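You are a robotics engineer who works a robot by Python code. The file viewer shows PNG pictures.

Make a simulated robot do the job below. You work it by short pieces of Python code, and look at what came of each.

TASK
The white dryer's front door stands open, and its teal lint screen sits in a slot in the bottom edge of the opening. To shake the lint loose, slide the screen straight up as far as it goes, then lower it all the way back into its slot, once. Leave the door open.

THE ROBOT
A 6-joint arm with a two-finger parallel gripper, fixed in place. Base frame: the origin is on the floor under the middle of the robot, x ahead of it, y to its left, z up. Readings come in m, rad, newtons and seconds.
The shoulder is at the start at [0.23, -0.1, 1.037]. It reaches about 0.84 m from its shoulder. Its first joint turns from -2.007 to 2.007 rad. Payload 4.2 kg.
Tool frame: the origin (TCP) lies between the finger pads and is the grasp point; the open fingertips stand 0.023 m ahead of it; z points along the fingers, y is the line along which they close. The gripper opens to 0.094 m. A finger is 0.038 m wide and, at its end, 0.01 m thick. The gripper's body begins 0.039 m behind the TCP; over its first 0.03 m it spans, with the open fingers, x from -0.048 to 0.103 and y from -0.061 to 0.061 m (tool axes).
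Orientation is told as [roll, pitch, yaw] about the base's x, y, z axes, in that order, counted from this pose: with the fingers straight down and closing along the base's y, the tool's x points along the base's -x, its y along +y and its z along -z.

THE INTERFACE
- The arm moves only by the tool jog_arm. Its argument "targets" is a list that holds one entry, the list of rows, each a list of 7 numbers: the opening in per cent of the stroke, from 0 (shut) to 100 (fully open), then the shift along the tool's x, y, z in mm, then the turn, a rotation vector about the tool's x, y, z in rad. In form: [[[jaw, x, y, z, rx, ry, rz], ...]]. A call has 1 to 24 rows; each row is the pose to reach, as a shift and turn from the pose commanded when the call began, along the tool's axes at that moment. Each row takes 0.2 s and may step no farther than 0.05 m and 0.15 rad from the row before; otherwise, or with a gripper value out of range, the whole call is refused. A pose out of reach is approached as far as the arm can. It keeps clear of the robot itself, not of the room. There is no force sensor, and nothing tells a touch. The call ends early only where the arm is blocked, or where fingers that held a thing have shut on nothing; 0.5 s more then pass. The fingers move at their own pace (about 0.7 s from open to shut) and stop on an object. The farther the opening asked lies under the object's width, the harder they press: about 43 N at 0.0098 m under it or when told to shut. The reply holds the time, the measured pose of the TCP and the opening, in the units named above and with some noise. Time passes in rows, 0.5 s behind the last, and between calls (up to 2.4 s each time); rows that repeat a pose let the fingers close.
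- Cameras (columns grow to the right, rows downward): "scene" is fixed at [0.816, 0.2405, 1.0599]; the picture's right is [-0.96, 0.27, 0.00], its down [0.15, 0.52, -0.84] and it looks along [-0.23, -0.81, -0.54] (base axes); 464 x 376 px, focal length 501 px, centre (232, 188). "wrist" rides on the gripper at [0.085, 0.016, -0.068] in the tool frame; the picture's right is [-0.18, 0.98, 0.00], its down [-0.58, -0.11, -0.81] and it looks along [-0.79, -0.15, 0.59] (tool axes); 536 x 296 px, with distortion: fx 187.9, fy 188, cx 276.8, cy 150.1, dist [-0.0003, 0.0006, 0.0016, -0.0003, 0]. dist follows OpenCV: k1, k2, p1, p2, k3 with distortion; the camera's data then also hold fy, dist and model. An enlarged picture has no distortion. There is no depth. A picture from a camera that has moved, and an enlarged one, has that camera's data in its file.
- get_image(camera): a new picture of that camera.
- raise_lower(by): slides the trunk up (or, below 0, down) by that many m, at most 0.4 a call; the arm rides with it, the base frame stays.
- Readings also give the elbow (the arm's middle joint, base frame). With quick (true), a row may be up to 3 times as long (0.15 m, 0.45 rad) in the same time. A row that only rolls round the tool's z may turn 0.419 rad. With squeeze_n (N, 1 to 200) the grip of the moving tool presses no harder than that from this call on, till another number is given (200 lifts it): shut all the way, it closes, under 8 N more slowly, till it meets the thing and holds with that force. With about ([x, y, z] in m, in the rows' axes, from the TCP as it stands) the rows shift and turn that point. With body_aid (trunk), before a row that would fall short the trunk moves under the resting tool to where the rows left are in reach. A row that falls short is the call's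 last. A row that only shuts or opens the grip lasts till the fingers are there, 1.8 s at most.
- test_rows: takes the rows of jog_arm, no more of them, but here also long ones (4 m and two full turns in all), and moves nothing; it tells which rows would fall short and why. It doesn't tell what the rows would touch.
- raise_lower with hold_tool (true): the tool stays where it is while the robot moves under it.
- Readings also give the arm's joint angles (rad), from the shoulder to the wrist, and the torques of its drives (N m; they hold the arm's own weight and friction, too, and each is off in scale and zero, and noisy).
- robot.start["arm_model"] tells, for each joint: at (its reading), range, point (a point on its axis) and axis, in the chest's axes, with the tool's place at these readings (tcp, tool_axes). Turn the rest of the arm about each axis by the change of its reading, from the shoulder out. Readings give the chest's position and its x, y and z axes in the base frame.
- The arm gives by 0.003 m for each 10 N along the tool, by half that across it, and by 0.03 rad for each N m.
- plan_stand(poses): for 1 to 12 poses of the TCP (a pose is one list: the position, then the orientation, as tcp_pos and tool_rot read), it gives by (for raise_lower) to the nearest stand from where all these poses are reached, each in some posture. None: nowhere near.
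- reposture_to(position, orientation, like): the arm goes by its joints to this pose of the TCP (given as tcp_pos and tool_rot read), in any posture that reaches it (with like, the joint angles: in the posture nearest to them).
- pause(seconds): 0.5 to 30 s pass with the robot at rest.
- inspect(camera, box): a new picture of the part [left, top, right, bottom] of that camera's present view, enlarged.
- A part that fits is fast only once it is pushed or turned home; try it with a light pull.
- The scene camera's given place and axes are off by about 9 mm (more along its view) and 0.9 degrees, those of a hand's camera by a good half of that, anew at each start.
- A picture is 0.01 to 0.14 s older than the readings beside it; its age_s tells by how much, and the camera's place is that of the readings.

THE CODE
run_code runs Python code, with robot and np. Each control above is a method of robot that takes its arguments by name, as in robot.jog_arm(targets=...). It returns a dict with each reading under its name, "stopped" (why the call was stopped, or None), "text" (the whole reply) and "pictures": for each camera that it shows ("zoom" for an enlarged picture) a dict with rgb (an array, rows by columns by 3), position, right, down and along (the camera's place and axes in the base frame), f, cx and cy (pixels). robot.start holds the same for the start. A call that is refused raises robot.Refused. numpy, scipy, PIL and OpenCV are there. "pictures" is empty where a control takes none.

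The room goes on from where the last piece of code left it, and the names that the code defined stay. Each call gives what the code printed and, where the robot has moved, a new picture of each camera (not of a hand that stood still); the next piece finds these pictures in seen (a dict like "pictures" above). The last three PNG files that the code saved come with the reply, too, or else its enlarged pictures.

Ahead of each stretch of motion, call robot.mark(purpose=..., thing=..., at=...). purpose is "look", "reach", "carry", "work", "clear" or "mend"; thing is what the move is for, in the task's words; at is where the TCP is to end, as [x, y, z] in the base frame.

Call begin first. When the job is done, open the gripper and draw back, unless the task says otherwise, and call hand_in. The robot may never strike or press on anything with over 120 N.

Request:
begin()

```text
The code runs in /workdir/runs/start0.
time_s: 0.0
tcp_pos: [0.4314, -0.2401, 0.7655]
tool_rot: [0.0, 0.001, 0.001]
grip_width: 0.0941
joint angles: [0.609, 0.806, 0.0, 2.555, 0.0, -0.22, -0.611]
joint torques: [0.93, -14.09, 0.13, 0.26, 0.08, 0.0, 0.19]
elbow: [0.4574, -0.2619, 1.2493]
trunk travel left (down, up): [-0.632, 0.358]
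chest position: [0.231, 0.0009, 1.0359]
chest axes: [[1.0, 0.0004, 0.0], [-0.0004, 1.0, 0.0001], [0.0, -0.0001, 1.0]]
at 0 s; pictures: scene, wrist
```

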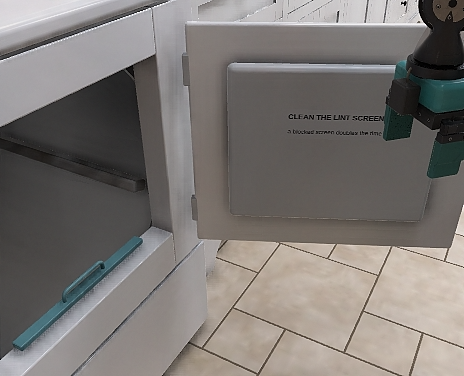

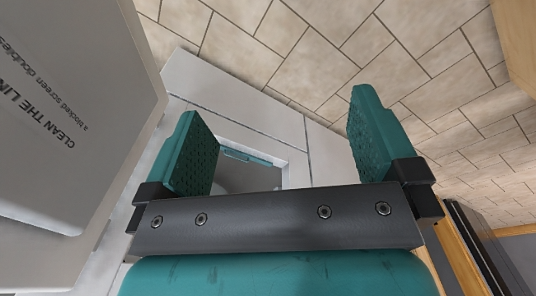

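```python
import pprint
s=robot.start
for k,v in s.items():
    if k=='pictures':
        for c,p in v.items():
            print(c,{a:b for a,b in p.items() if a!='rgb'})
    else: print(k, v)
r=robot.inspect(camera='scene',box=[0,220,170,370])
z1=r['pictures']['zoom']; print({a:b for a,b in z1.items() if a!='rgb'}, z1['rgb'].shape)
r=robot.inspect(camera='wrist',box=[200,120,310,200])
z2=r['pictures']['zoom']; print({a:b for a,b in z2.items() if a!='rgb'}, z2['rgb'].shape)
r=robot.inspect(camera='scene',box=[0,0,464,376])
z3=r['pictures']['zoom']; print({a:b for a,b in z3.items() if a!='rgb'}, z3['rgb'].shape)
```

```text
stopped None
text time_s: 0.0
tcp_pos: [0.4314, -0.2401, 0.7655]
tool_rot: [0.0, 0.001, 0.001]
grip_width: 0.0941
joint angles: [0.609, 0.806, 0.0, 2.555, 0.0, -0.22, -0.611]
joint torques: [0.93, -14.09, 0.13, 0.26, 0.08, 0.0, 0.19]
elbow: [0.4574, -0.2619, 1.2493]
trunk travel left (down, up): [-0.632, 0.358]
chest position: [0.231, 0.0009, 1.0359]
chest axes: [[1.0, 0.0004, 0.0], [-0.0004, 1.0, 0.0001], [0.0, -0.0001, 1.0]]
time_s 0.0
tcp_pos [0.4314, -0.2401, 0.7655]
tool_rot [0.0, 0.001, 0.001]
grip_width 0.0941
joint angles [0.609, 0.806, 0.0, 2.555, 0.0, -0.22, -0.611]
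joint torques [0.93, -14.09, 0.13, 0.26, 0.08, 0.0, 0.19]
elbow [0.4574, -0.2619, 1.2493]
trunk travel left (down, up) [-0.632, 0.358]
chest position [0.231, 0.0009, 1.0359]
chest axes [[1.0, 0.0004, 0.0], [-0.0004, 1.0, 0.0001], [0.0, -0.0001, 1.0]]
scene {'position': array([0.816 , 0.2405, 1.0599]), 'right': array([-0.9628,  0.2704,  0.    ]), 'down': array([ 0.1467,  0.5223, -0.84  ]), 'along': array([-0.2271, -0.8087, -0.5425]), 'f': 501.3, 'cx': 232.0, 'cy': 188.0, 'age_s': 0.097}
wrist {'position': array([ 0.3477, -0.2241,  0.8317]), 'right': array([ 0.1827,  0.9832, -0.0013]), 'down': array([ 0.5813, -0.107 ,  0.8066]), 'along': array([ 0.7929, -0.1481, -0.591 ]), 'f': 187.9, 'cx': 276.8, 'cy': 150.1, 'fy': 188.0, 'dist': array([-0.0003,  0.0006,  0.0016, -0.0003,  0.    ]), 'model': 'radial', 'age_s': 0.02}
arm_model {'at': [0.60999, 0.80704, 0.0, 2.55516, 0.0, -0.22078, -0.61034], 'range': [[-1.95477, 1.95477], [-0.31416, 2.70526], [0.0, 0.0], [0.03491, 2.56563], [-1.46608, 1.46608], [-2.00713, 2.00713], [-3.00197, 3.00197]], 'point': [[0.0, -0.0999, -0.0999], [-0.0001, -0.0999, 0.0001], [0.0621, -0.1433, 0.0727], [0.2277, -0.2591, 0.2157], [0.2149, -0.2501, -0.0208], [0.2013, -0.2406, -0.095], [0.2013, -0.2406, -0.165]], 'axis': [[0.0, -0.0001, -1.0], [0.5728, 0.8197, 0.0], [0.0, 0.0, 0.0], [0.5728, 0.8197, 0.0], [-0.7998, 0.559, 0.2188], [0.5728, 0.8197, -0.0001], [0.0001, -0.0002, -1.0]], 'slides': [False, False, False, False, False, False, False], 'tcp': [0.2013, -0.2406, -0.272], 'tool_axes': [[-1.0, -0.0004, -0.0001], [-0.0004, 1.0, -0.0002], [0.0001, -0.0002, -1.0]]}
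{'position': array([0.816 , 0.2405, 1.0599]), 'right': array([-0.9628,  0.2704,  0.    ]), 'down': array([ 0.1467,  0.5223, -0.84  ]), 'along': array([-0.2271, -0.8087, -0.5425]), 'f': 1256.6, 'cx': 581.5, 'cy': -80.2, 'age_s': 0.097} (376, 464, 3)
{'position': array([ 0.3477, -0.2241,  0.8317]), 'right': array([ 0.1827,  0.9832, -0.0013]), 'down': array([ 0.5813, -0.107 ,  0.8066]), 'along': array([ 0.7929, -0.1481, -0.591 ]), 'f': 690.2, 'cx': 347.8, 'cy': 110.5, 'age_s': 0.02} (294, 536, 3)
{'position': array([0.816 , 0.2405, 1.0599]), 'right': array([-0.9628,  0.2704,  0.    ]), 'down': array([ 0.1467,  0.5223, -0.84  ]), 'along': array([-0.2271, -0.8087, -0.5425]), 'f': 501.3, 'cx': 232.0, 'cy': 188.0, 'age_s': 0.097} (376, 464, 3)
at 0 s; pictures: 002_zoom.png, 003_zoom.png, 004_zoom.png
```

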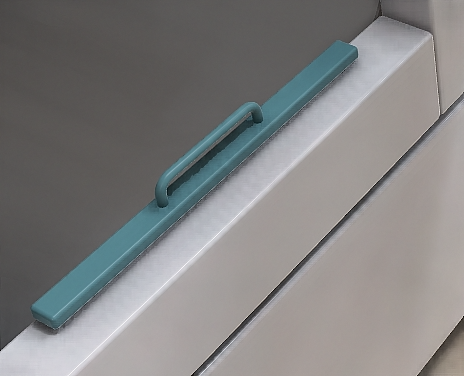

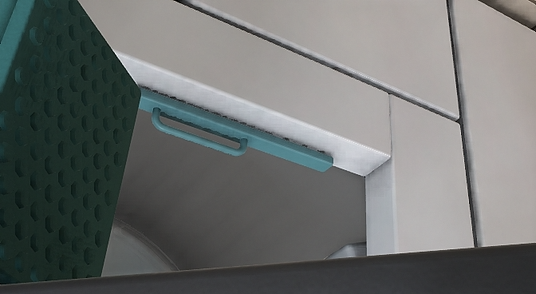

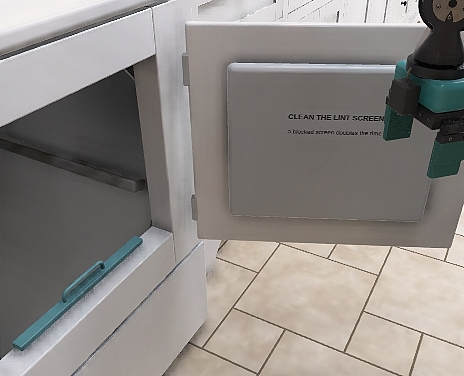

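```python
from PIL import Image
import cv2
def ray(p,u,v):
    d=p['along']+p['right']*(u-p['cx'])/p['f']+p['down']*(v-p['cy'])/p.get('fy',p['f'])
    return np.array(p['position']),d/np.linalg.norm(d)
def proj(p,X):
    d=np.array(X)-p['position']; z=d@p['along']
    return np.array([p['cx']+p['f']*(d@p['right'])/z,p['cy']+p.get('fy',p['f'])*(d@p['down'])/z])
def tri(*rs):
    A=np.zeros((3,3));b=np.zeros(3)
    for o,d in rs:
        M=np.eye(3)-np.outer(d,d);A+=M;b+=M@o
    X=np.linalg.solve(A,b)
    return X,[round(float(np.linalg.norm(np.cross(X-o,d))),4) for o,d in rs]
def onplane(r,ax,val):
    o,d=r; return o+d*(val-o[ax])/d[ax]
def save(p,name,k=2):
    im=Image.fromarray(p['rgb']); im=im.resize((im.width*k,im.height*k),Image.LANCZOS); im.save(name)
za=robot.inspect(camera='scene',box=[45,245,125,310])['pictures']['zoom']
zb=robot.inspect(camera='wrist',box=[210,135,300,185])['pictures']['zoom']
save(za,'a.png');save(zb,'b.png');save(z1,'c.png')
for z in (za,zb): print({a:b for a,b in z.items() if a!='rgb'})
```

```text
{'position': array([0.816 , 0.2405, 1.0599]), 'right': array([-0.9628,  0.2704,  0.    ]), 'down': array([ 0.1467,  0.5223, -0.84  ]), 'along': array([-0.2271, -0.8087, -0.5425]), 'f': 2899.8, 'cx': 1082.3, 'cy': -329.7, 'age_s': 0.097}
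{'position': array([ 0.3477, -0.2241,  0.8317]), 'right': array([ 0.1827,  0.9832, -0.0013]), 'down': array([ 0.5813, -0.107 ,  0.8066]), 'along': array([ 0.7929, -0.1481, -0.591 ]), 'f': 1104.1, 'cx': 396.1, 'cy': 88.9, 'age_s': 0.02}
at 0 s; pictures: a.png, b.png, c.png
```

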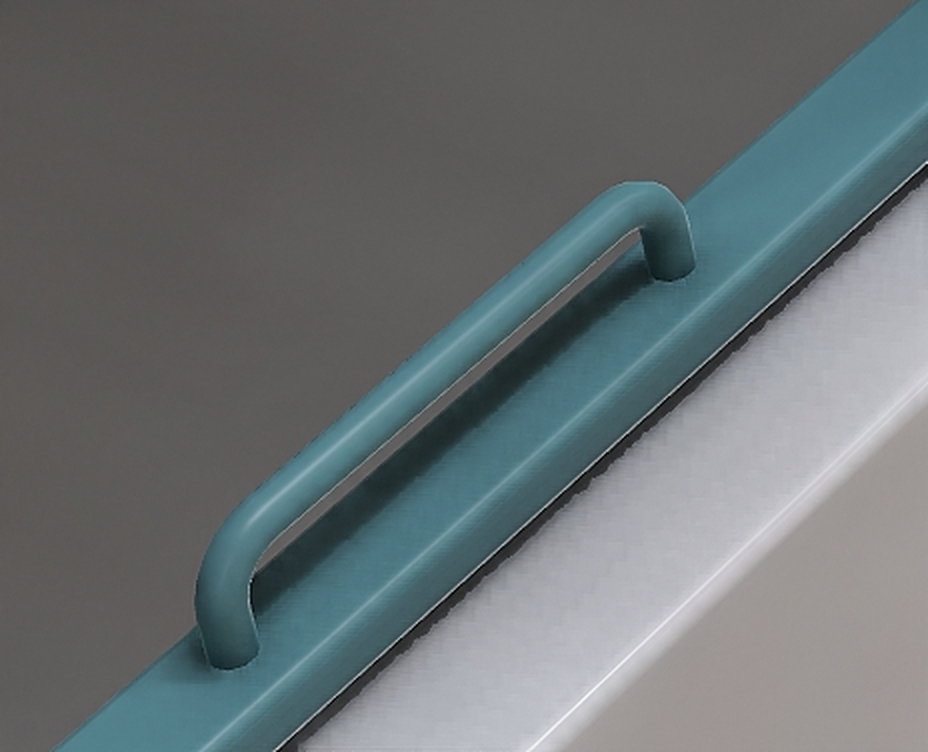

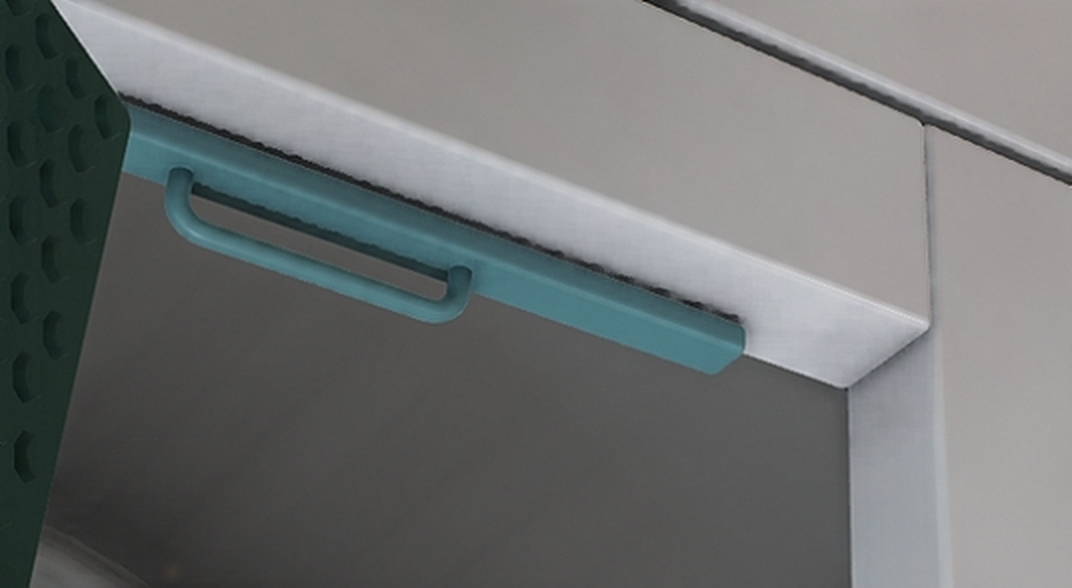

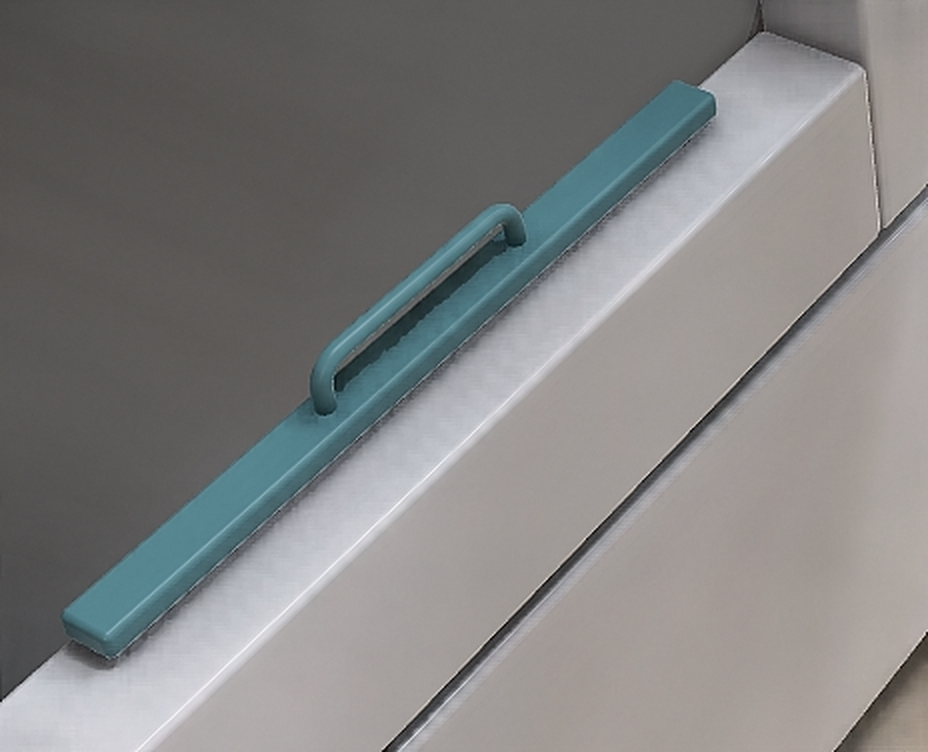

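```python
def R2(p,u,v): return ray(p,(u+.5)/2-.5,(v+.5)/2-.5)
np.set_printoptions(precision=4,suppress=True)
P={}
P['foot+']=tri(R2(za,231,657),R2(zb,460,272))
P['foot-']=tri(R2(za,672,270),R2(zb,181,174))
P['endF']=tri(R2(z1,108,643),R2(zb,744,345))
P['endB']=tri(R2(z1,62,615),R2(zb,714,374))
P['bend+']=tri(R2(za,236,545),R2(zb,448,307))
P['bend-']=tri(R2(za,650,203),R2(zb,183,225))
for k,v in P.items(): print(k,v)
S=s['pictures']['scene']; W=s['pictures']['wrist']
zt=P['foot+'][0][2]
print('top corners',[onplane(R2(z1,*q),2,zt) for q in [(108,643),(62,615),(677,80),(714,95)]])
for zs in (zt-0.010,zt-0.014):
  print('sill',[onplane(R2(z1,*q),2,zs) for q in [(140,748),(863,70),(764,32),(0,703)]])
  print('sill w',[onplane(R2(zb,*q),2,zs) for q in [(100,5),(929,324),(846,387)]])
zc=robot.inspect(camera='scene',box=[0,0,240,200])['pictures']['zoom'];save(zc,'a.png')
save(W,'b.png')
```

```text
foot+ (array([ 0.928 , -0.4437,  0.4206]), [0.0026, 0.0026])
foot- (array([ 0.8584, -0.5125,  0.4214]), [0.0024, 0.0024])
endF (array([ 0.9947, -0.3609,  0.4177]), [0.0024, 0.0024])
endB (array([ 1.009 , -0.3747,  0.4196]), [0.0024, 0.0024])
bend+ (array([ 0.9235, -0.4456,  0.4386]), [0.0009, 0.0009])
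bend- (array([ 0.8598, -0.5089,  0.4398]), [0.0029, 0.0029])
top corners [array([ 0.9927, -0.3551,  0.4206]), array([ 1.0075, -0.3707,  0.4206]), array([ 0.7886, -0.5924,  0.4206]), array([ 0.7752, -0.5785,  0.4206])]
sill [array([ 0.9833, -0.3199,  0.4106]), array([ 0.7127, -0.5912,  0.4106]), array([ 0.7487, -0.6284,  0.4106]), array([ 1.0262, -0.3492,  0.4106])]
sill w [array([ 0.7921, -0.5127,  0.4106]), array([ 1.0074, -0.2981,  0.4106]), array([ 1.0449, -0.3341,  0.4106])]
sill [array([ 0.9844, -0.3234,  0.4066]), array([ 0.712 , -0.5963,  0.4066]), array([ 0.7483, -0.6338,  0.4066]), array([ 1.0275, -0.3528,  0.4066])]
sill w [array([ 0.7963, -0.5155,  0.4066]), array([ 1.0137, -0.2988,  0.4066]), array([ 1.0515, -0.3352,  0.4066])]
at 0 s; pictures: a.png, b.png
```

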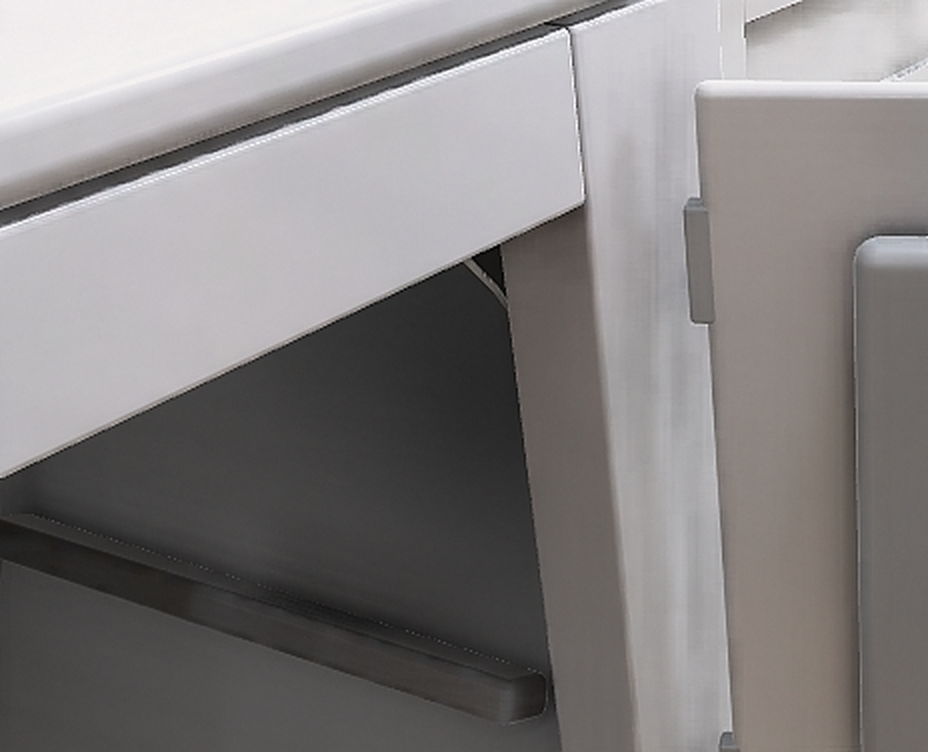

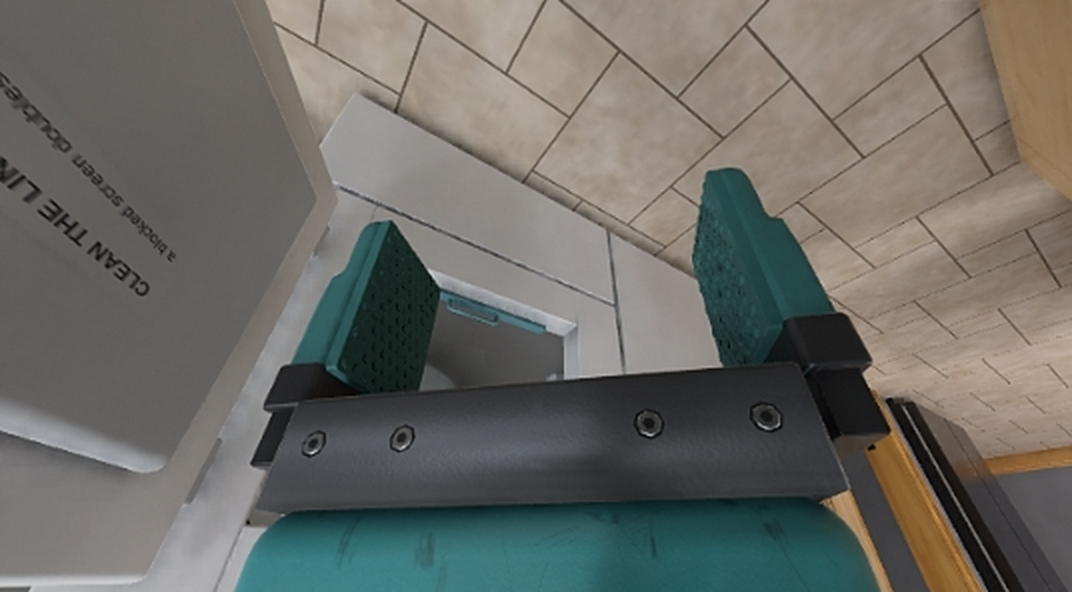

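```python
ang=np.radians(45.1)
a=np.array([np.cos(ang),np.sin(ang),0]); n=np.array([a[1],-a[0],0]); up=np.array([0,0,1.])
H=(P['foot+'][0]+P['foot-'][0])/2
def loc(X): d=np.array(X)-H; return np.array([d@a,d@n,X[2]])
def onpl(r,p0,nn):
    o,d=r; return o+d*((p0-o)@nn)/(d@nn)
F=np.array([0.7124,-0.593,0.409])
print(H,loc(F))
for q in [(583,203),(0,476),(567,27),(0,228),(0,208),(620,0)]:
    print(q,loc(onpl(R2(zc,*q),F,n)))
# door
print('door bottom hinge',tri(ray(S,198,238),R2(W,335,200)))
print('door top hinge',tri(ray(S,186,22),R2(W,140,585)))
print('plug top hinge', tri(ray(S,229,65),R2(W,155,470)))
for zz in (0.36,0.38):
  print(onplane(ray(S,198,238),2,zz),onplane(ray(S,450,247),2,zz))
for zz in (0.78,0.80,0.82):
  print(onplane(ray(S,186,22),2,zz),onplane(ray(S,420,25),2,zz))
# handle rod
for q in [(440,365),(424,348),(455,383),(300,490),(600,232)]:
    print(q,loc(onpl(R2(za,*q),H,n)))
for q in [(315,272),(319,260),(311,285)]:
    print(q,loc(onpl(R2(zb,*q),H,n)))
zd=robot.inspect(camera='scene',box=[280,0,464,190])['pictures']['zoom'];save(zd,'a.png')
```

```text
[ 0.8932 -0.4781  0.421 ] [-0.209 -0.047  0.409]
(583, 203) [-0.2025 -0.047   0.7939]
(0, 476) [ 0.1108 -0.047   0.7927]
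(567, 27) [-0.2018 -0.047   0.8695]
(0, 228) [ 0.0879 -0.047   0.8678]
(0, 208) [ 0.0862 -0.047   0.8736]
(620, 0) [-0.2404 -0.047   0.8731]
door bottom hinge (array([ 0.653 , -0.622 ,  0.3655]), [0.0021, 0.0021])
door top hinge (array([ 0.6562, -0.616 ,  0.8364]), [0.0015, 0.0015])
plug top hinge (array([ 0.592 , -0.5762,  0.7673]), [0.0001, 0.0001])
[ 0.6515 -0.6255  0.36  ] [ 0.1301 -0.4466  0.36  ]
[ 0.6562 -0.6008  0.38  ] [ 0.1497 -0.427   0.38  ]
[ 0.6176 -0.8252  0.78  ] [ 0.1553 -0.6709  0.78  ]
[ 0.6318 -0.749   0.8   ] [ 0.2025 -0.6058  0.8   ]
[ 0.646  -0.6729  0.82  ] [ 0.2497 -0.5407  0.82  ]
(440, 365) [-0.0005 -0.      0.4367]
(424, 348) [0.0018 0.     0.442 ]
(455, 383) [-0.0026 -0.      0.4312]
(300, 490) [0.0298 0.     0.4357]
(600, 232) [-0.0367  0.      0.436 ]
(315, 272) [-0.0021  0.      0.4426]
(319, 260) [-0.0014  0.      0.4377]
(311, 285) [-0.0027  0.      0.4477]
at 0 s; pictures: a.png
```

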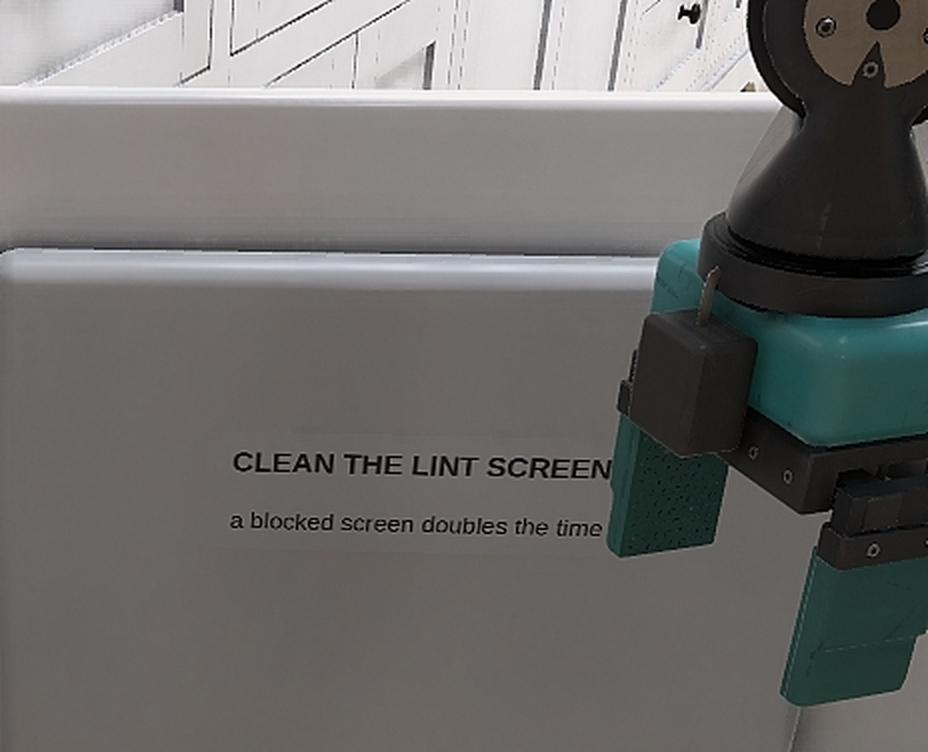

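```python
from scipy.spatial.transform import Rotation as Rot, Slerp
from scipy.optimize import least_squares
R0=np.diag([-1.,1,-1])
def rot_of(rpy): return Rot.from_euler('xyz',rpy).as_matrix()@R0
def rpy_of(R): return Rot.from_matrix(R@R0.T).as_euler('xyz')
am=s['arm_model']
def fk(q,chest):
    T=np.eye(4);pts=[]
    for i in range(7):
        p=np.array(am['point'][i]);ax=np.array(am['axis'][i])
        pts.append((T@np.r_[p,1])[:3]+chest)
        if np.linalg.norm(ax)<.5: continue
        Rm=Rot.from_rotvec(ax/np.linalg.norm(ax)*(q[i]-am['at'][i])).as_matrix()
        M=np.eye(4);M[:3,:3]=Rm;M[:3,3]=p-Rm@p;T=T@M
    return (T@np.r_[am['tcp'],1])[:3]+chest,T[:3,:3]@np.array(am['tool_axes']).T,pts
idx=[0,1,3,4,5,6]
lo=np.array(am['range'])[idx,0];hi=np.array(am['range'])[idx,1]
def ik(p,R,chest,q0):
    def f(x):
        q=np.zeros(7);q[idx]=x;pp,RR,_=fk(q,chest)
        return np.r_[pp-p,0.2*Rot.from_matrix(RR@R.T).as_rotvec()]
    r=least_squares(f,np.clip(np.array(q0)[idx],lo+1e-4,hi-1e-4),bounds=(lo,hi));q=np.zeros(7);q[idx]=r.x
    return q,np.linalg.norm(r.fun)
def Rg(th):
    z=np.sin(th)*n-np.cos(th)*up;x=-a;return np.c_[x,np.cross(z,x),z]
rod=np.array([H[0],H[1],0.440])
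for thd in (40,45,50):
  R=Rg(np.radians(thd));g=rod-0.013*R[:,2]
  print(thd,rpy_of(R),robot.plan_stand(poses=[list(g+up*h)+list(rpy_of(R)) for h in (0,.1,.2)])['text'])
  for by in (-0.32,-0.36,-0.40):
    ch=np.array([0.231,0.0009,1.0359+by])
    for h in (0,.1,.2):
        q,e=ik(g+up*h,R,ch,[.5,1.3,0,.8,0,.3,-1.4]);print('  ',by,h,q.round(2),round(e,4))
```

```text
40 [-0.6981  0.      0.7871] by: None
   -0.32 0 [ 0.44  1.58  0.    0.41  0.24  0.47 -1.42] 0.0
   -0.32 0.1 [ 0.44  1.31  0.    0.65  0.25  0.49 -1.42] 0.0
   -0.32 0.2 [ 0.44  1.18  0.    0.6   0.28  0.67 -1.48] 0.0
   -0.36 0 [ 0.44  1.44  0.    0.57  0.24  0.45 -1.41] 0.0
   -0.36 0.1 [ 0.44  1.25  0.    0.66  0.26  0.55 -1.44] 0.0
   -0.36 0.2 [ 0.43  1.18  0.    0.48  0.32  0.79 -1.53] 0.0
   -0.4 0 [ 0.44  1.35  0.    0.64  0.24  0.47 -1.42] 0.0
   -0.4 0.1 [ 0.44  1.2   0.    0.63  0.27  0.63 -1.46] 0.0
   -0.4 0.2 [ 0.43  1.22  0.    0.27  0.38  0.94 -1.61] 0.0032
45 [-0.7854  0.      0.7871] by: None
   -0.32 0 [ 0.43  1.51  0.    0.6   0.25  0.27 -1.39] 0.0
   -0.32 0.1 [ 0.43  1.27  0.    0.79  0.26  0.32 -1.4 ] 0.0
   -0.32 0.2 [ 0.43  1.12  0.    0.77  0.28  0.48 -1.45] 0.0
   -0.36 0 [ 0.43  1.4   0.    0.71  0.25  0.27 -1.39] 0.0
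   -0.36 0.1 [ 0.43  1.2   0.    0.8   0.26  0.38 -1.42] 0.0
   -0.36 0.2 [ 0.43  1.09  0.    0.71  0.3   0.57 -1.48] 0.0
   -0.4 0 [ 0.43  1.31  0.    0.77  0.26  0.3  -1.4 ] 0.0
   -0.4 0.1 [ 0.43  1.14  0.    0.79  0.27  0.44 -1.44] 0.0
   -0.4 0.2 [ 0.43  1.08  0.    0.59  0.33  0.69 -1.52] 0.0
50 [-0.8727  0.      0.7871] by: None
   -0.32 0 [ 0.43  1.48  0.    0.71  0.27  0.11 -1.37] 0.0
   -0.32 0.1 [ 0.43  1.25  0.    0.88  0.28  0.17 -1.38] 0.0
   -0.32 0.2 [ 0.42  1.08  0.    0.89  0.29  0.32 -1.43] 0.0
   -0.36 0 [ 0.43  1.38  0.    0.8   0.27  0.12 -1.37] 0.0
   -0.36 0.1 [ 0.43  1.17  0.    0.9   0.28  0.22 -1.4 ] 0.0
   -0.36 0.2 [ 0.42  1.04  0.    0.84  0.3   0.4  -1.45] 0.0
   -0.4 0 [ 0.43  1.29  0.    0.86  0.27  0.15 -1.38] 0.0
   -0.4 0.1 [ 0.42  1.11  0.    0.9   0.28  0.28 -1.42] 0.0
   -0.4 0.2 [ 0.42  1.01  0.    0.77  0.31  0.5  -1.49] 0.0
at 0 s; pictures: scene, wrist
```

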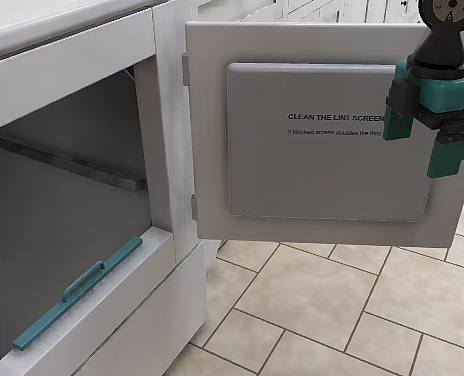

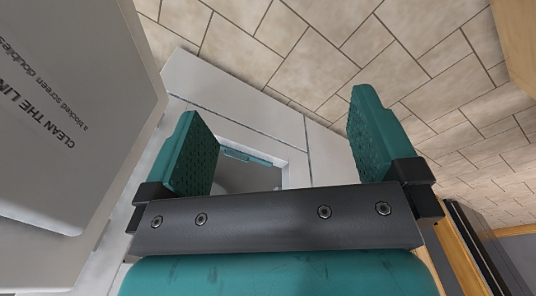

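```python
cp=np.array(s['tcp_pos']);cR=rot_of([0,0,0])
def row(jaw,p,R,cp_=None,cR_=None):
    c=cp if cp_ is None else cp_; C=cR if cR_ is None else cR_
    return [float(jaw)]+[float(x) for x in C.T@(np.array(p)-c)*1000]+[float(x) for x in Rot.from_matrix(C.T@R).as_rotvec()]
for thd in (40,45,50,55,60,70,80):
  R=Rg(np.radians(thd));g=rod-0.013*R[:,2]
  print(thd,[robot.plan_stand(poses=[[float(x) for x in list(g+up*h)+list(rpy_of(R))]])['text'] for h in (0,.1,.15,.2)])
R=Rg(np.radians(45));g=rod-0.013*R[:,2]
print(robot.test_rows(targets=[[row(30,g,R)]])['text'])
print(robot.test_rows(targets=[[row(30,g+0.2*up,R)]])['text'])
```

```text
40 ['by: None', 'by: None', 'by: None', 'by: None']
45 ['by: None', 'by: None', 'by: None', 'by: None']
50 ['by: -0.4', 'by: -0.3', 'by: -0.3', 'by: -0.2']
55 ['by: -0.5', 'by: -0.4', 'by: -0.3', 'by: -0.3']
60 ['by: -0.5', 'by: -0.4', 'by: -0.3', 'by: -0.3']
70 ['by: -0.5', 'by: -0.4', 'by: -0.3', 'by: -0.3']
80 ['by: -0.5', 'by: -0.4', 'by: -0.4', 'by: -0.3']
would fall short: row 1 (row 1: the arm is stretched; short by 0.134 m and 0.244 rad; the last pose is in reach with the trunk moved by -0.3 m; with body_aid the robot looks for a place from which the rows are in reach)
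would fall short: row 1 (row 1: the arm is stretched; short by 0.029 m and 0.052 rad; the last pose is in reach with the trunk moved by -0.1 m; with body_aid the robot looks for a place from which the rows are in reach)
at 0 s; pictures: scene, wrist
```

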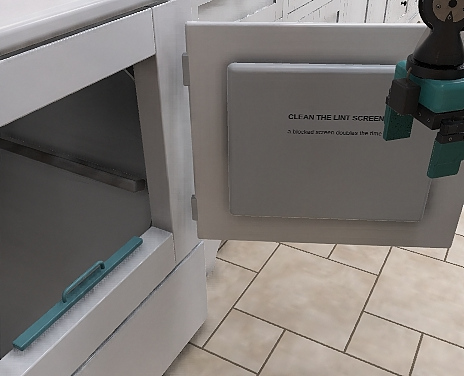

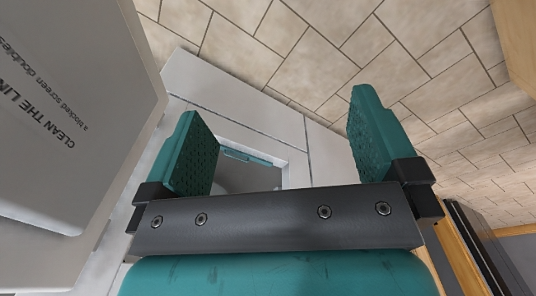

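```python
Rgr=Rg(np.radians(45));zt_=Rgr[:,2];yt_=Rgr[:,1]
pre=rod-0.062*zt_-0.004*yt_
robot.mark(purpose='reach',thing='lint screen handle',at=[float(x) for x in rod-0.013*zt_])
r=robot.raise_lower(by=-0.35);print(r['text'])
cp=cp+np.array([0,0,r['chest position'][2]-s['chest position'][2]])
print(cp)
N=16
sl=Slerp([0,1],Rot.from_matrix([cR,Rgr]))
c1=pre-0.09*zt_
rows=[]
for i in range(1,N+1):
    t=i/N;u=t*t*(3-2*t)
    p=(1-u)**3*cp+3*u*(1-u)**2*(cp+(c1-cp)*0.45)+3*u*u*(1-u)*c1+u**3*pre
    w=min(1,t*1.15);w=w*w*(3-2*w)
    rows.append(row(100-76*w,p,sl(w).as_matrix()))
A=np.array(rows);print(np.linalg.norm(np.diff(np.vstack([np.zeros(3),A[:,1:4]]),axis=0),axis=1))
tr=robot.test_rows(targets=[rows]);print(tr['text'])
if 'short' not in tr['text'] or 'no row' in tr['text'].lower():
    r=robot.jog_arm(targets=[rows]);print(r['text']);cp=pre.copy();cR=Rgr.copy();print(cp)
```

```text
time_s: 4.7
tcp_pos: [0.4317, -0.2412, 0.4159]
tool_rot: [0.0, 0.001, 0.001]
grip_width: 0.0941
joint angles: [0.609, 0.805, 0.0, 2.555, 0.0, -0.218, -0.611]
joint torques: [0.37, -13.59, 0.01, 0.09, 0.09, -0.02, 0.16]
elbow: [0.458, -0.259, 0.9003]
trunk travel left (down, up): [-0.282, 0.708]
chest position: [0.2303, -0.0016, 0.6876]
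chest axes: [[1.0, 0.0, 0.0], [0.0, 1.0, 0.0001], [0.0, -0.0001, 1.0]]
[ 0.4314 -0.2401  0.4172]
[ 6.7107 19.1272 30.104  39.4784 46.8465 51.7146 53.6783 52.5847 48.6425
 42.455  34.9564 27.2292 20.1833 14.1486  8.6919  3.0371]
every row is in reach
Traceback (most recent call last):
  File "code7", line 19, in <module>
    r=robot.jog_arm(targets=[rows]);print(r['text']);cp=pre.copy();cR=Rgr.copy();print(cp)
Refused: row 6 steps farther than a row can; nothing moved
at 5 s; pictures: scene, wrist
```

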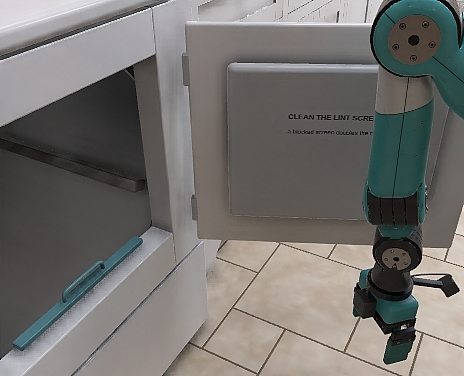

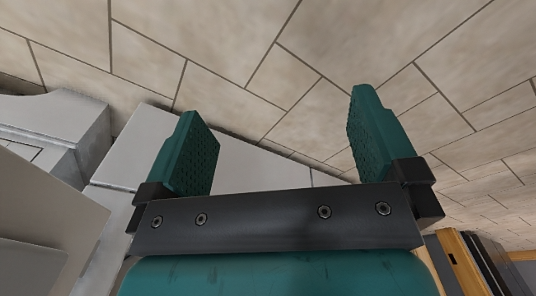

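```python
cp=np.array([0.4316,-0.2406,0.4157])
N=18
rows=[]
for i in range(1,N+1):
    t=i/N;u=t*t*(3-2*t)
    p=(1-u)**3*cp+3*u*(1-u)**2*(cp+(c1-cp)*0.45)+3*u*u*(1-u)*c1+u**3*pre
    w=min(1,t*1.15);w=w*w*(3-2*w)
    rows.append(row(100-76*w,p,sl(w).as_matrix()))
A=np.array(rows);print(np.linalg.norm(np.diff(np.vstack([np.zeros(3),A[:,1:4]]),axis=0),axis=1).max())
r=robot.jog_arm(targets=[rows]);print(r['text']);cp=pre.copy();cR=Rgr.copy();print(cp)
```

```text
47.764395013346345
time_s: 8.7
tcp_pos: [0.8651, -0.4486, 0.4874]
tool_rot: [-0.782, 0.002, 0.786]
grip_width: 0.0218
joint angles: [0.412, 1.218, 0.0, 1.019, 0.265, 0.152, -1.342]
joint torques: [0.45, -25.65, -0.07, -6.99, 0.44, -0.76, 0.17]
elbow: [0.5419, -0.2363, 0.7698]
joints allow a turn about the tool's z of: [4.363, -1.571]
trunk travel left (down, up): [-0.282, 0.708]
chest position: [0.2304, -0.0016, 0.6877]
chest axes: [[1.0, 0.0, -0.0001], [0.0, 1.0, 0.0001], [0.0001, -0.0001, 1.0]]
[ 0.8642 -0.4492  0.4867]
at 9 s; pictures: scene, wrist
```

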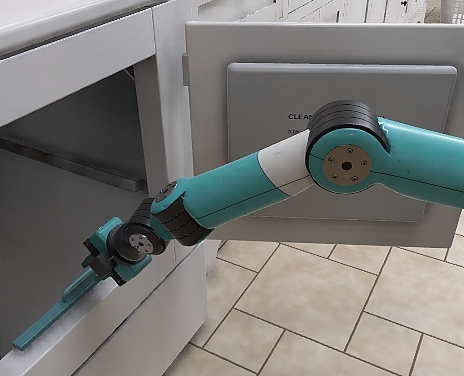

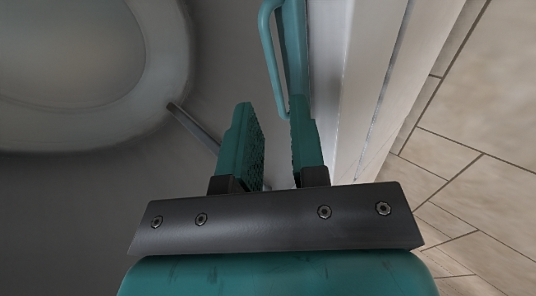

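```python
r1=r
W1=seen['wrist'];print({k:v for k,v in W1.items() if k!='rgb'})
ze=robot.inspect(camera='wrist',box=[180,0,400,130])['pictures']['zoom'];save(ze,'a.png')
zf=robot.inspect(camera='wrist',box=[190,80,370,200])['pictures']['zoom'];save(zf,'b.png')
zg=robot.inspect(camera='scene',box=[40,205,170,315])['pictures']['zoom'];save(zg,'c.png')
for k in P: print(k,proj(ze,P[k][0])*2+.5)
print(proj(ze,rod)*2)
```

```text
{'position': array([ 0.7627, -0.4659,  0.523 ]), 'right': array([-0.3626,  0.6225, -0.6936]), 'down': array([0.065 , 0.7592, 0.6475]), 'along': array([ 0.9297,  0.1898, -0.3158]), 'f': 187.9, 'cx': 276.8, 'cy': 150.1, 'fy': 188.0, 'dist': array([-0.0003,  0.0006,  0.0016, -0.0003,  0.    ]), 'model': 'radial', 'age_s': 0.032}
foot+ [587.1155 505.8799]
foot- [527.0433 -37.0971]
endF [646.8039 761.4803]
endB [594.8456 733.0019]
bend+ [536.4998 542.5774]
bend- [443.0459  52.78  ]
[491.1739 360.1293]
at 9 s; pictures: a.png, b.png, c.png
```

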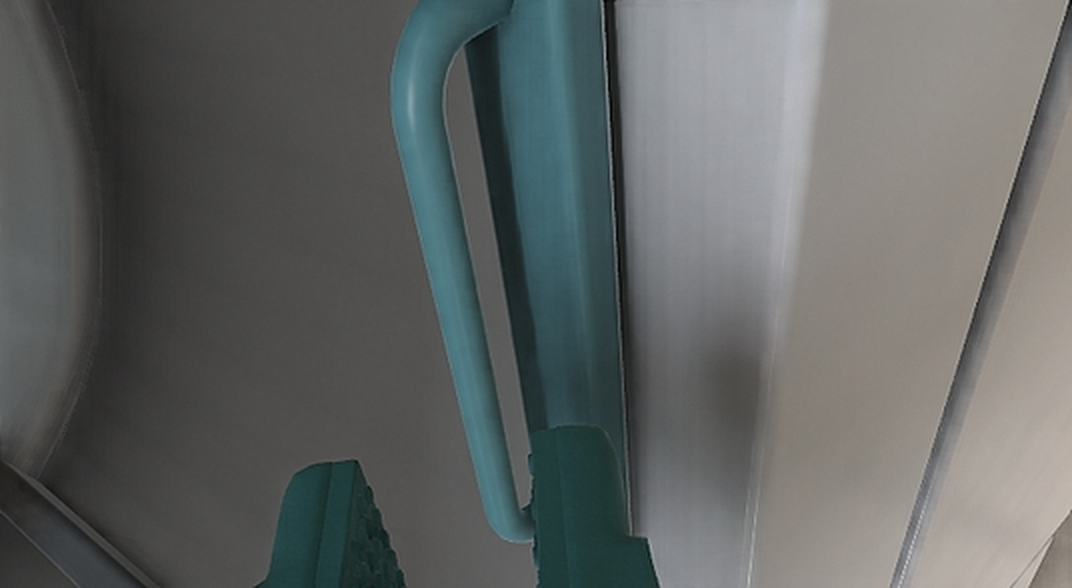

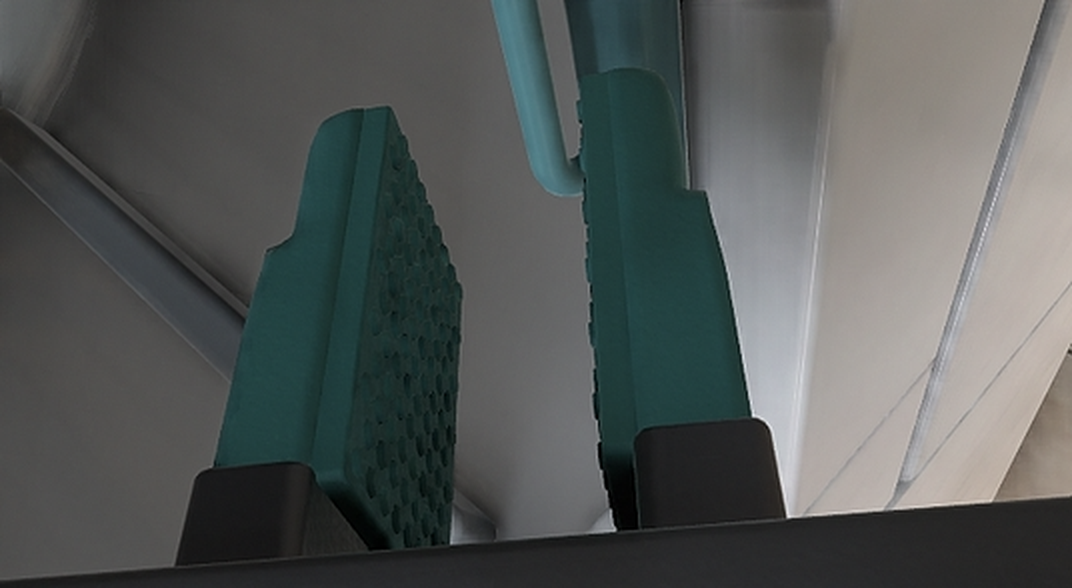

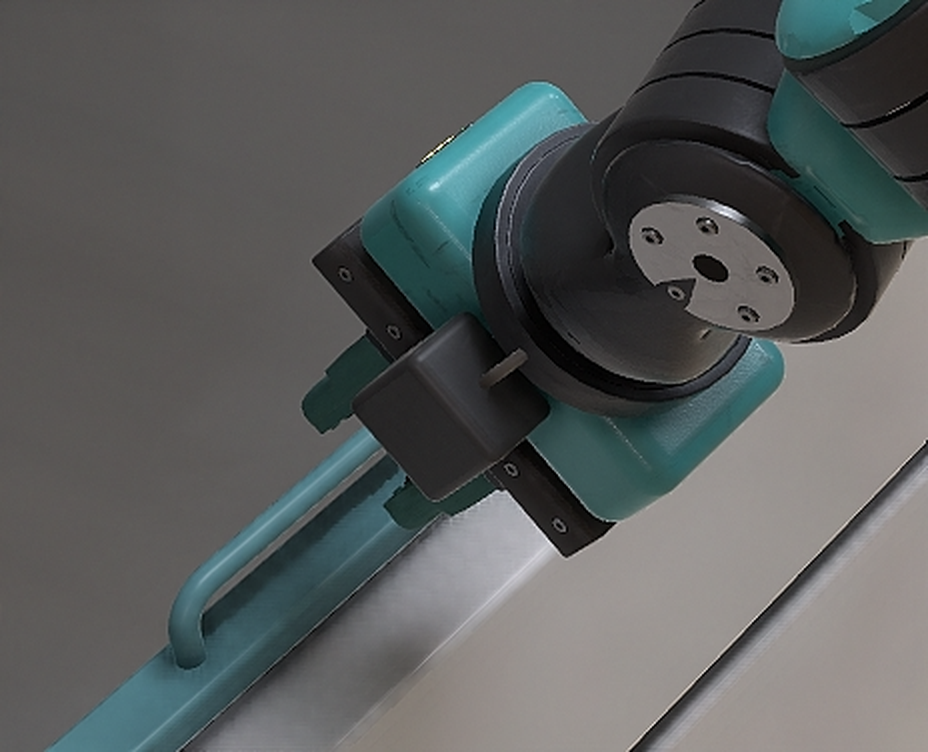

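```python
T0=(np.array(s['tcp_pos']),rot_of(s['tool_rot']));T1=(np.array(r1['tcp_pos']),rot_of(r1['tool_rot']))
def adj(p,e):
    C=np.c_[p['right'],p['down'],p['along']];C2=C@Rot.from_rotvec(e[3:]).as_matrix()
    q=dict(p);q['position']=p['position']+C@e[:3];q['right'],q['down'],q['along']=C2.T;return q
def pr2(p,X): return (proj(p,X)+.5)*2-.5
def unpack(x):
    return x[:6],x[6:12],x[12:15],x[15],*x[16:]
def res(x,verbose=False):
    es,ew,Hc,yaw,hl,hr,rr,bl,bw,fw,sf,sz=unpack(x)
    aa=np.array([np.cos(yaw),np.sin(yaw),0]);nn=np.array([aa[1],-aa[0],0])
    L=lambda u,v,w:Hc+aa*u+nn*v+up*w
    out=[]
    def pt(p,e,X,uv,sg,nm=''):
        d=(pr2(adj(p,e),X)-uv);out.extend(d/sg)
        if verbose: print(nm,uv,d.round(1))
    def ln(p,e,X,uv,sg,rad=0,nm=''):
        q=adj(p,e);o,d=R2(q,*uv);m=np.cross(d,aa);m/=np.linalg.norm(m)
        Y,_=tri((o,d),(X,aa));dist=(X-o)@m
        if rad: dist=abs(dist)-rad
        v=dist/((Y-o)@q['along'])*q['f']*2;out.append(v/sg)
        if verbose: print(nm,uv,round(v,1))
    pt(za,es,L(hl,0,0),(231,657),4);pt(za,es,L(-hl,0,0),(672,270),4)
    pt(zb,ew,L(hl,0,0),(460,272),3);pt(zb,ew,L(-hl,0,0),(181,174),3)
    for X,uv in [(L(bl,-bw,0),(108,643)),(L(bl,bw,0),(61,615)),(L(-bl,bw,0),(677,79)),(L(-bl,-bw,0),(715,95))]: pt(z1,es,X,uv,3)
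    pt(zb,ew,L(bl,-bw,0),(745,345),4);pt(zb,ew,L(bl,bw,0),(714,375),3)
    ln(za,es,L(0,0,hr),(440,365),3,nm='rod');ln(za,es,L(0,0,hr),(424,348),3,rr,'rodE');ln(za,es,L(0,0,hr),(455,383),3,rr,'rodE')
    ln(zb,ew,L(0,0,hr),(315,272),3,nm='rod')
    for uv in [(433.5,200),(478,400),(499.5,500)]: ln(ze,ew,L(0,0,hr),uv,2,nm='rod')
    for uv in [(408,200),(459,200)]: ln(ze,ew,L(0,0,hr),uv,2,rr,nm='rodE')
    for uv in [(473,100),(523,400)]: ln(ze,ew,L(0,bw,0),uv,3,nm='back')
    for uv in [(812,100),(765,450)]: ln(ze,ew,L(0,sf,sz),uv,6,nm='sill')
    for uv in [(140,748),(863,70)]: ln(z1,es,L(0,sf,sz),uv,4,nm='sill')
    for uv in [(100,5),(929,324)]: ln(zb,ew,L(0,sf,sz),uv,4,nm='sill')
    tl=lambda T,u,v,w:T[0]+T[1]@np.array([u,v,w])
    w1=r1['grip_width']/2;w0=0.047
    pt(zf,ew,tl(T1,fw,-w1,.023),(391,106),5,'f');pt(zf,ew,tl(T1,-fw,-w1,.023),(462,288),6,'f');pt(zf,ew,tl(T1,fw,w1,.023),(582,75),5,'f')
    pt(W,ew,tl(T0,fw,-w0,.023),(390,221),3,'f');pt(W,ew,tl(T0,-fw,-w0,.023),(440,289),3,'f');pt(W,ew,tl(T0,fw,w0,.023),(706,171),3,'f');pt(W,ew,tl(T0,-fw,w0,.023),(692,260),4,'f')
    pt(zg,es,tl(T1,-fw,-w1,.023),(322,434),3,'fs');pt(zg,es,tl(T1,-fw,w1,.023),(383,503),3,'fs')
    pt(zd,es,tl(T0,-fw,-w0,.023),(620,557),5,'fs');pt(zd,es,tl(T0,fw,-w0,.023),(713,544),5,'fs')
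    out.extend(es[:3]/np.array([.006,.006,.01]));out.extend(es[3:]/.011);out.extend(ew[:3]/.004);out.extend(ew[3:]/.007)
    return np.array(out)
x0=np.r_[np.zeros(12),H,ang,.049,.019,.004,.155,.01,.018,-.047,-.012]
x0[12:15]+=0.003*n
o=least_squares(res,x0,x_scale=0.01)
res(o.x,True)
cov=np.linalg.inv(o.jac.T@o.jac)
print(unpack(o.x));print(np.sqrt(np.diag(cov))[12:])
# check edge picks
for v in (50,100,200,250):
    print(v,ze['rgb'][v,190:270].astype(int)@np.array([-1,1,0]))
```

```text
(231, 657) [4.6 2. ]
 (672, 270) [2.9 1.3]
 (460, 272) [ 1.4 -2.4]
 (181, 174) [ 0.2 -2.6]
 (108, 643) [-3.3 -2.9]
 (61, 615) [-1.1  0.1]
 (677, 79) [-2.6  0.9]
 (715, 95) [-0.6 -0.1]
 (745, 345) [-0.1  5.8]
 (714, 375) [-0.8  0.6]
rod (440, 365) 0.3
rodE (424, 348) -1.3
rodE (455, 383) -0.6
rod (315, 272) 0.6
rod (433.5, 200) -0.5
rod (478, 400) 0.7
rod (499.5, 500) 0.6
rodE (408, 200) 0.9
rodE (459, 200) -0.0
back (473, 100) 1.0
back (523, 400) 1.1
sill (812, 100) 4.3
sill (765, 450) -2.1
sill (140, 748) -5.1
sill (863, 70) 0.5
sill (100, 5) 3.0
sill (929, 324) -1.2
f (391, 106) [ 2.1 -0.7]
f (462, 288) [-0.2  0.1]
f (582, 75) [-12.4   3. ]
f (390, 221) [ 2.7 -1.7]
f (440, 289) [1.5 0.1]
f (706, 171) [ 5.6 -0.4]
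f (692, 260) [ 4.  -1.6]
fs (322, 434) [1.2 1. ]
fs (383, 503) [-3.8 -3.2]
fs (620, 557) [2.6 1.2]
fs (713, 544) [0.1 0.2]
(array([ 0.0002, -0.0014, -0.0115, -0.0019, -0.0059,  0.0109]), array([-0.0005, -0.0023, -0.0017, -0.0047,  0.0026,  0.0019]), array([ 0.9031, -0.4825,  0.416 ]), np.float64(0.7852148254988912), np.float64(0.04993942348734187), np.float64(0.020390598302897366), np.float64(0.0038389985970582793), np.float64(0.15831662644001426), np.float64(0.010450890611206649), np.float64(0.017857359567363014), np.float64(-0.040248245319655485), np.float64(-0.018072515912285946))
[0.0009 0.0024 0.0019 0.0057 0.0004 0.0005 0.0002 0.0008 0.0005 0.0005
 0.0028 0.0031]
50 [-2 -2 -2  0  6 18 33 42 44 45 46 44 41 37 34 32 33 36 39 40 40 39 38 36
 34 33 31 27 24 23 20 13  6  1 -1  0  0 -1 -1  0 -1 -1 -1 -2 -1  2  5  9
 10  9  9 10 10 10  9  9  8 10 11 14 19 24 28 29 30 31 32 33 35 36 37 37
 38 39 39 39 40 40 40 40]
100 [ 0 -1  0 -1 -1 -1  0 -1 -1 -2 -1 -1 -1  0  4 17 31 39 43 44 44 44 43 42
 42 41 41 39 38 37 37 38 37 34 32 30 26 22 19 16  9  4  0 -1 -1 -1  0  0
 -1  0 -1 -2 -1  1  5  7  9 10  9  9  8  8  8  9  9 11 15 21 25 29 31 32
 33 34 35 35 34 34 35 36]
200 [ 0  0  0 -1 -1 -1 -1 -2 -1 -1 -1 -1 -2 -1 -1  0 -1 -1 -1 -1 -1  0  0  0
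  0 -1 -1  0  0 -1  0  1  1  0  0  0  0  1  9 22 34 41 42 42 43 43 43 41
 39 38 36 35 34 33 29 25 22 20 16 10  4  1  1  1  2  1  1  1  1  1  3  8
 12 13 14 14 14 14 15 14]
250 [-1 -1 -1  0  0  0  0 -1 -1 -2 -2 -2 -2 -2 -2 -1 -1 -1 -1 -1  1  0  0 -1
 -2 -2 -1 -1 -1 -1 -1 -1 -1  0 -1  0  0 -1 -1 -1 -1  0  0  1  1  1  0 -1
 -1  1 10 24 36 42 43 43 42 42 41 39 37 36 35 33 31 27 23 18 12  8  4  1
  0  1  5 13 22 28 30 29]
at 9 s; pictures: none, as the robot has not moved
```

```python
xf=o.x.copy()
rod=xf[12:15]+up*xf[17]
print(rod,T1[1].T@(rod-T1[0]))
def go(path):
    global cp,cR
    rows=[row(j,p,Rgr) for j,p in path]
    r=robot.jog_arm(targets=[rows]);cp=np.array(path[-1][1]);cR=Rgr.copy()
    print('stopped',r['stopped'],'t',r['time_s'],'tcp',r['tcp_pos'],'err mm',((np.array(r['tcp_pos'])-cp)*1000).round(1),'rot',r['tool_rot'],'w',r['grip_width'],'tq',r['joint torques'])
    return r
robot.mark(purpose='reach',thing='lint screen handle',at=[float(x) for x in rod-0.012*zt_])
tgt=rod-0.031*zt_-0.0015*yt_
p0=cp.copy()
r2=go([(j,p0+(tgt-p0)*u) for j,u in [(24,.2),(19,.55),(19,.85),(19,1)]])
T2=(np.array(r2['tcp_pos']),rot_of(r2['tool_rot']))
zh=robot.inspect(camera='wrist',box=[160,40,400,175])['pictures']['zoom'];save(zh,'a.png')
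zi=robot.inspect(camera='scene',box=[45,240,125,310])['pictures']['zoom'];save(zi,'b.png')
```

```text
[ 0.9031 -0.4825  0.4364] [-0.003  -0.0001  0.0721]
stopped None t 9.9 tcp [0.8894, -0.4668, 0.4584] err mm [ 1.   1.  -0.9] rot [-0.782, 0.003, 0.786] w 0.0179 tq [0.84, -27.78, 0.6, -6.93, 0.34, -0.85, 0.22]
at 10 s; pictures: scene, wrist, a.png, b.png
```

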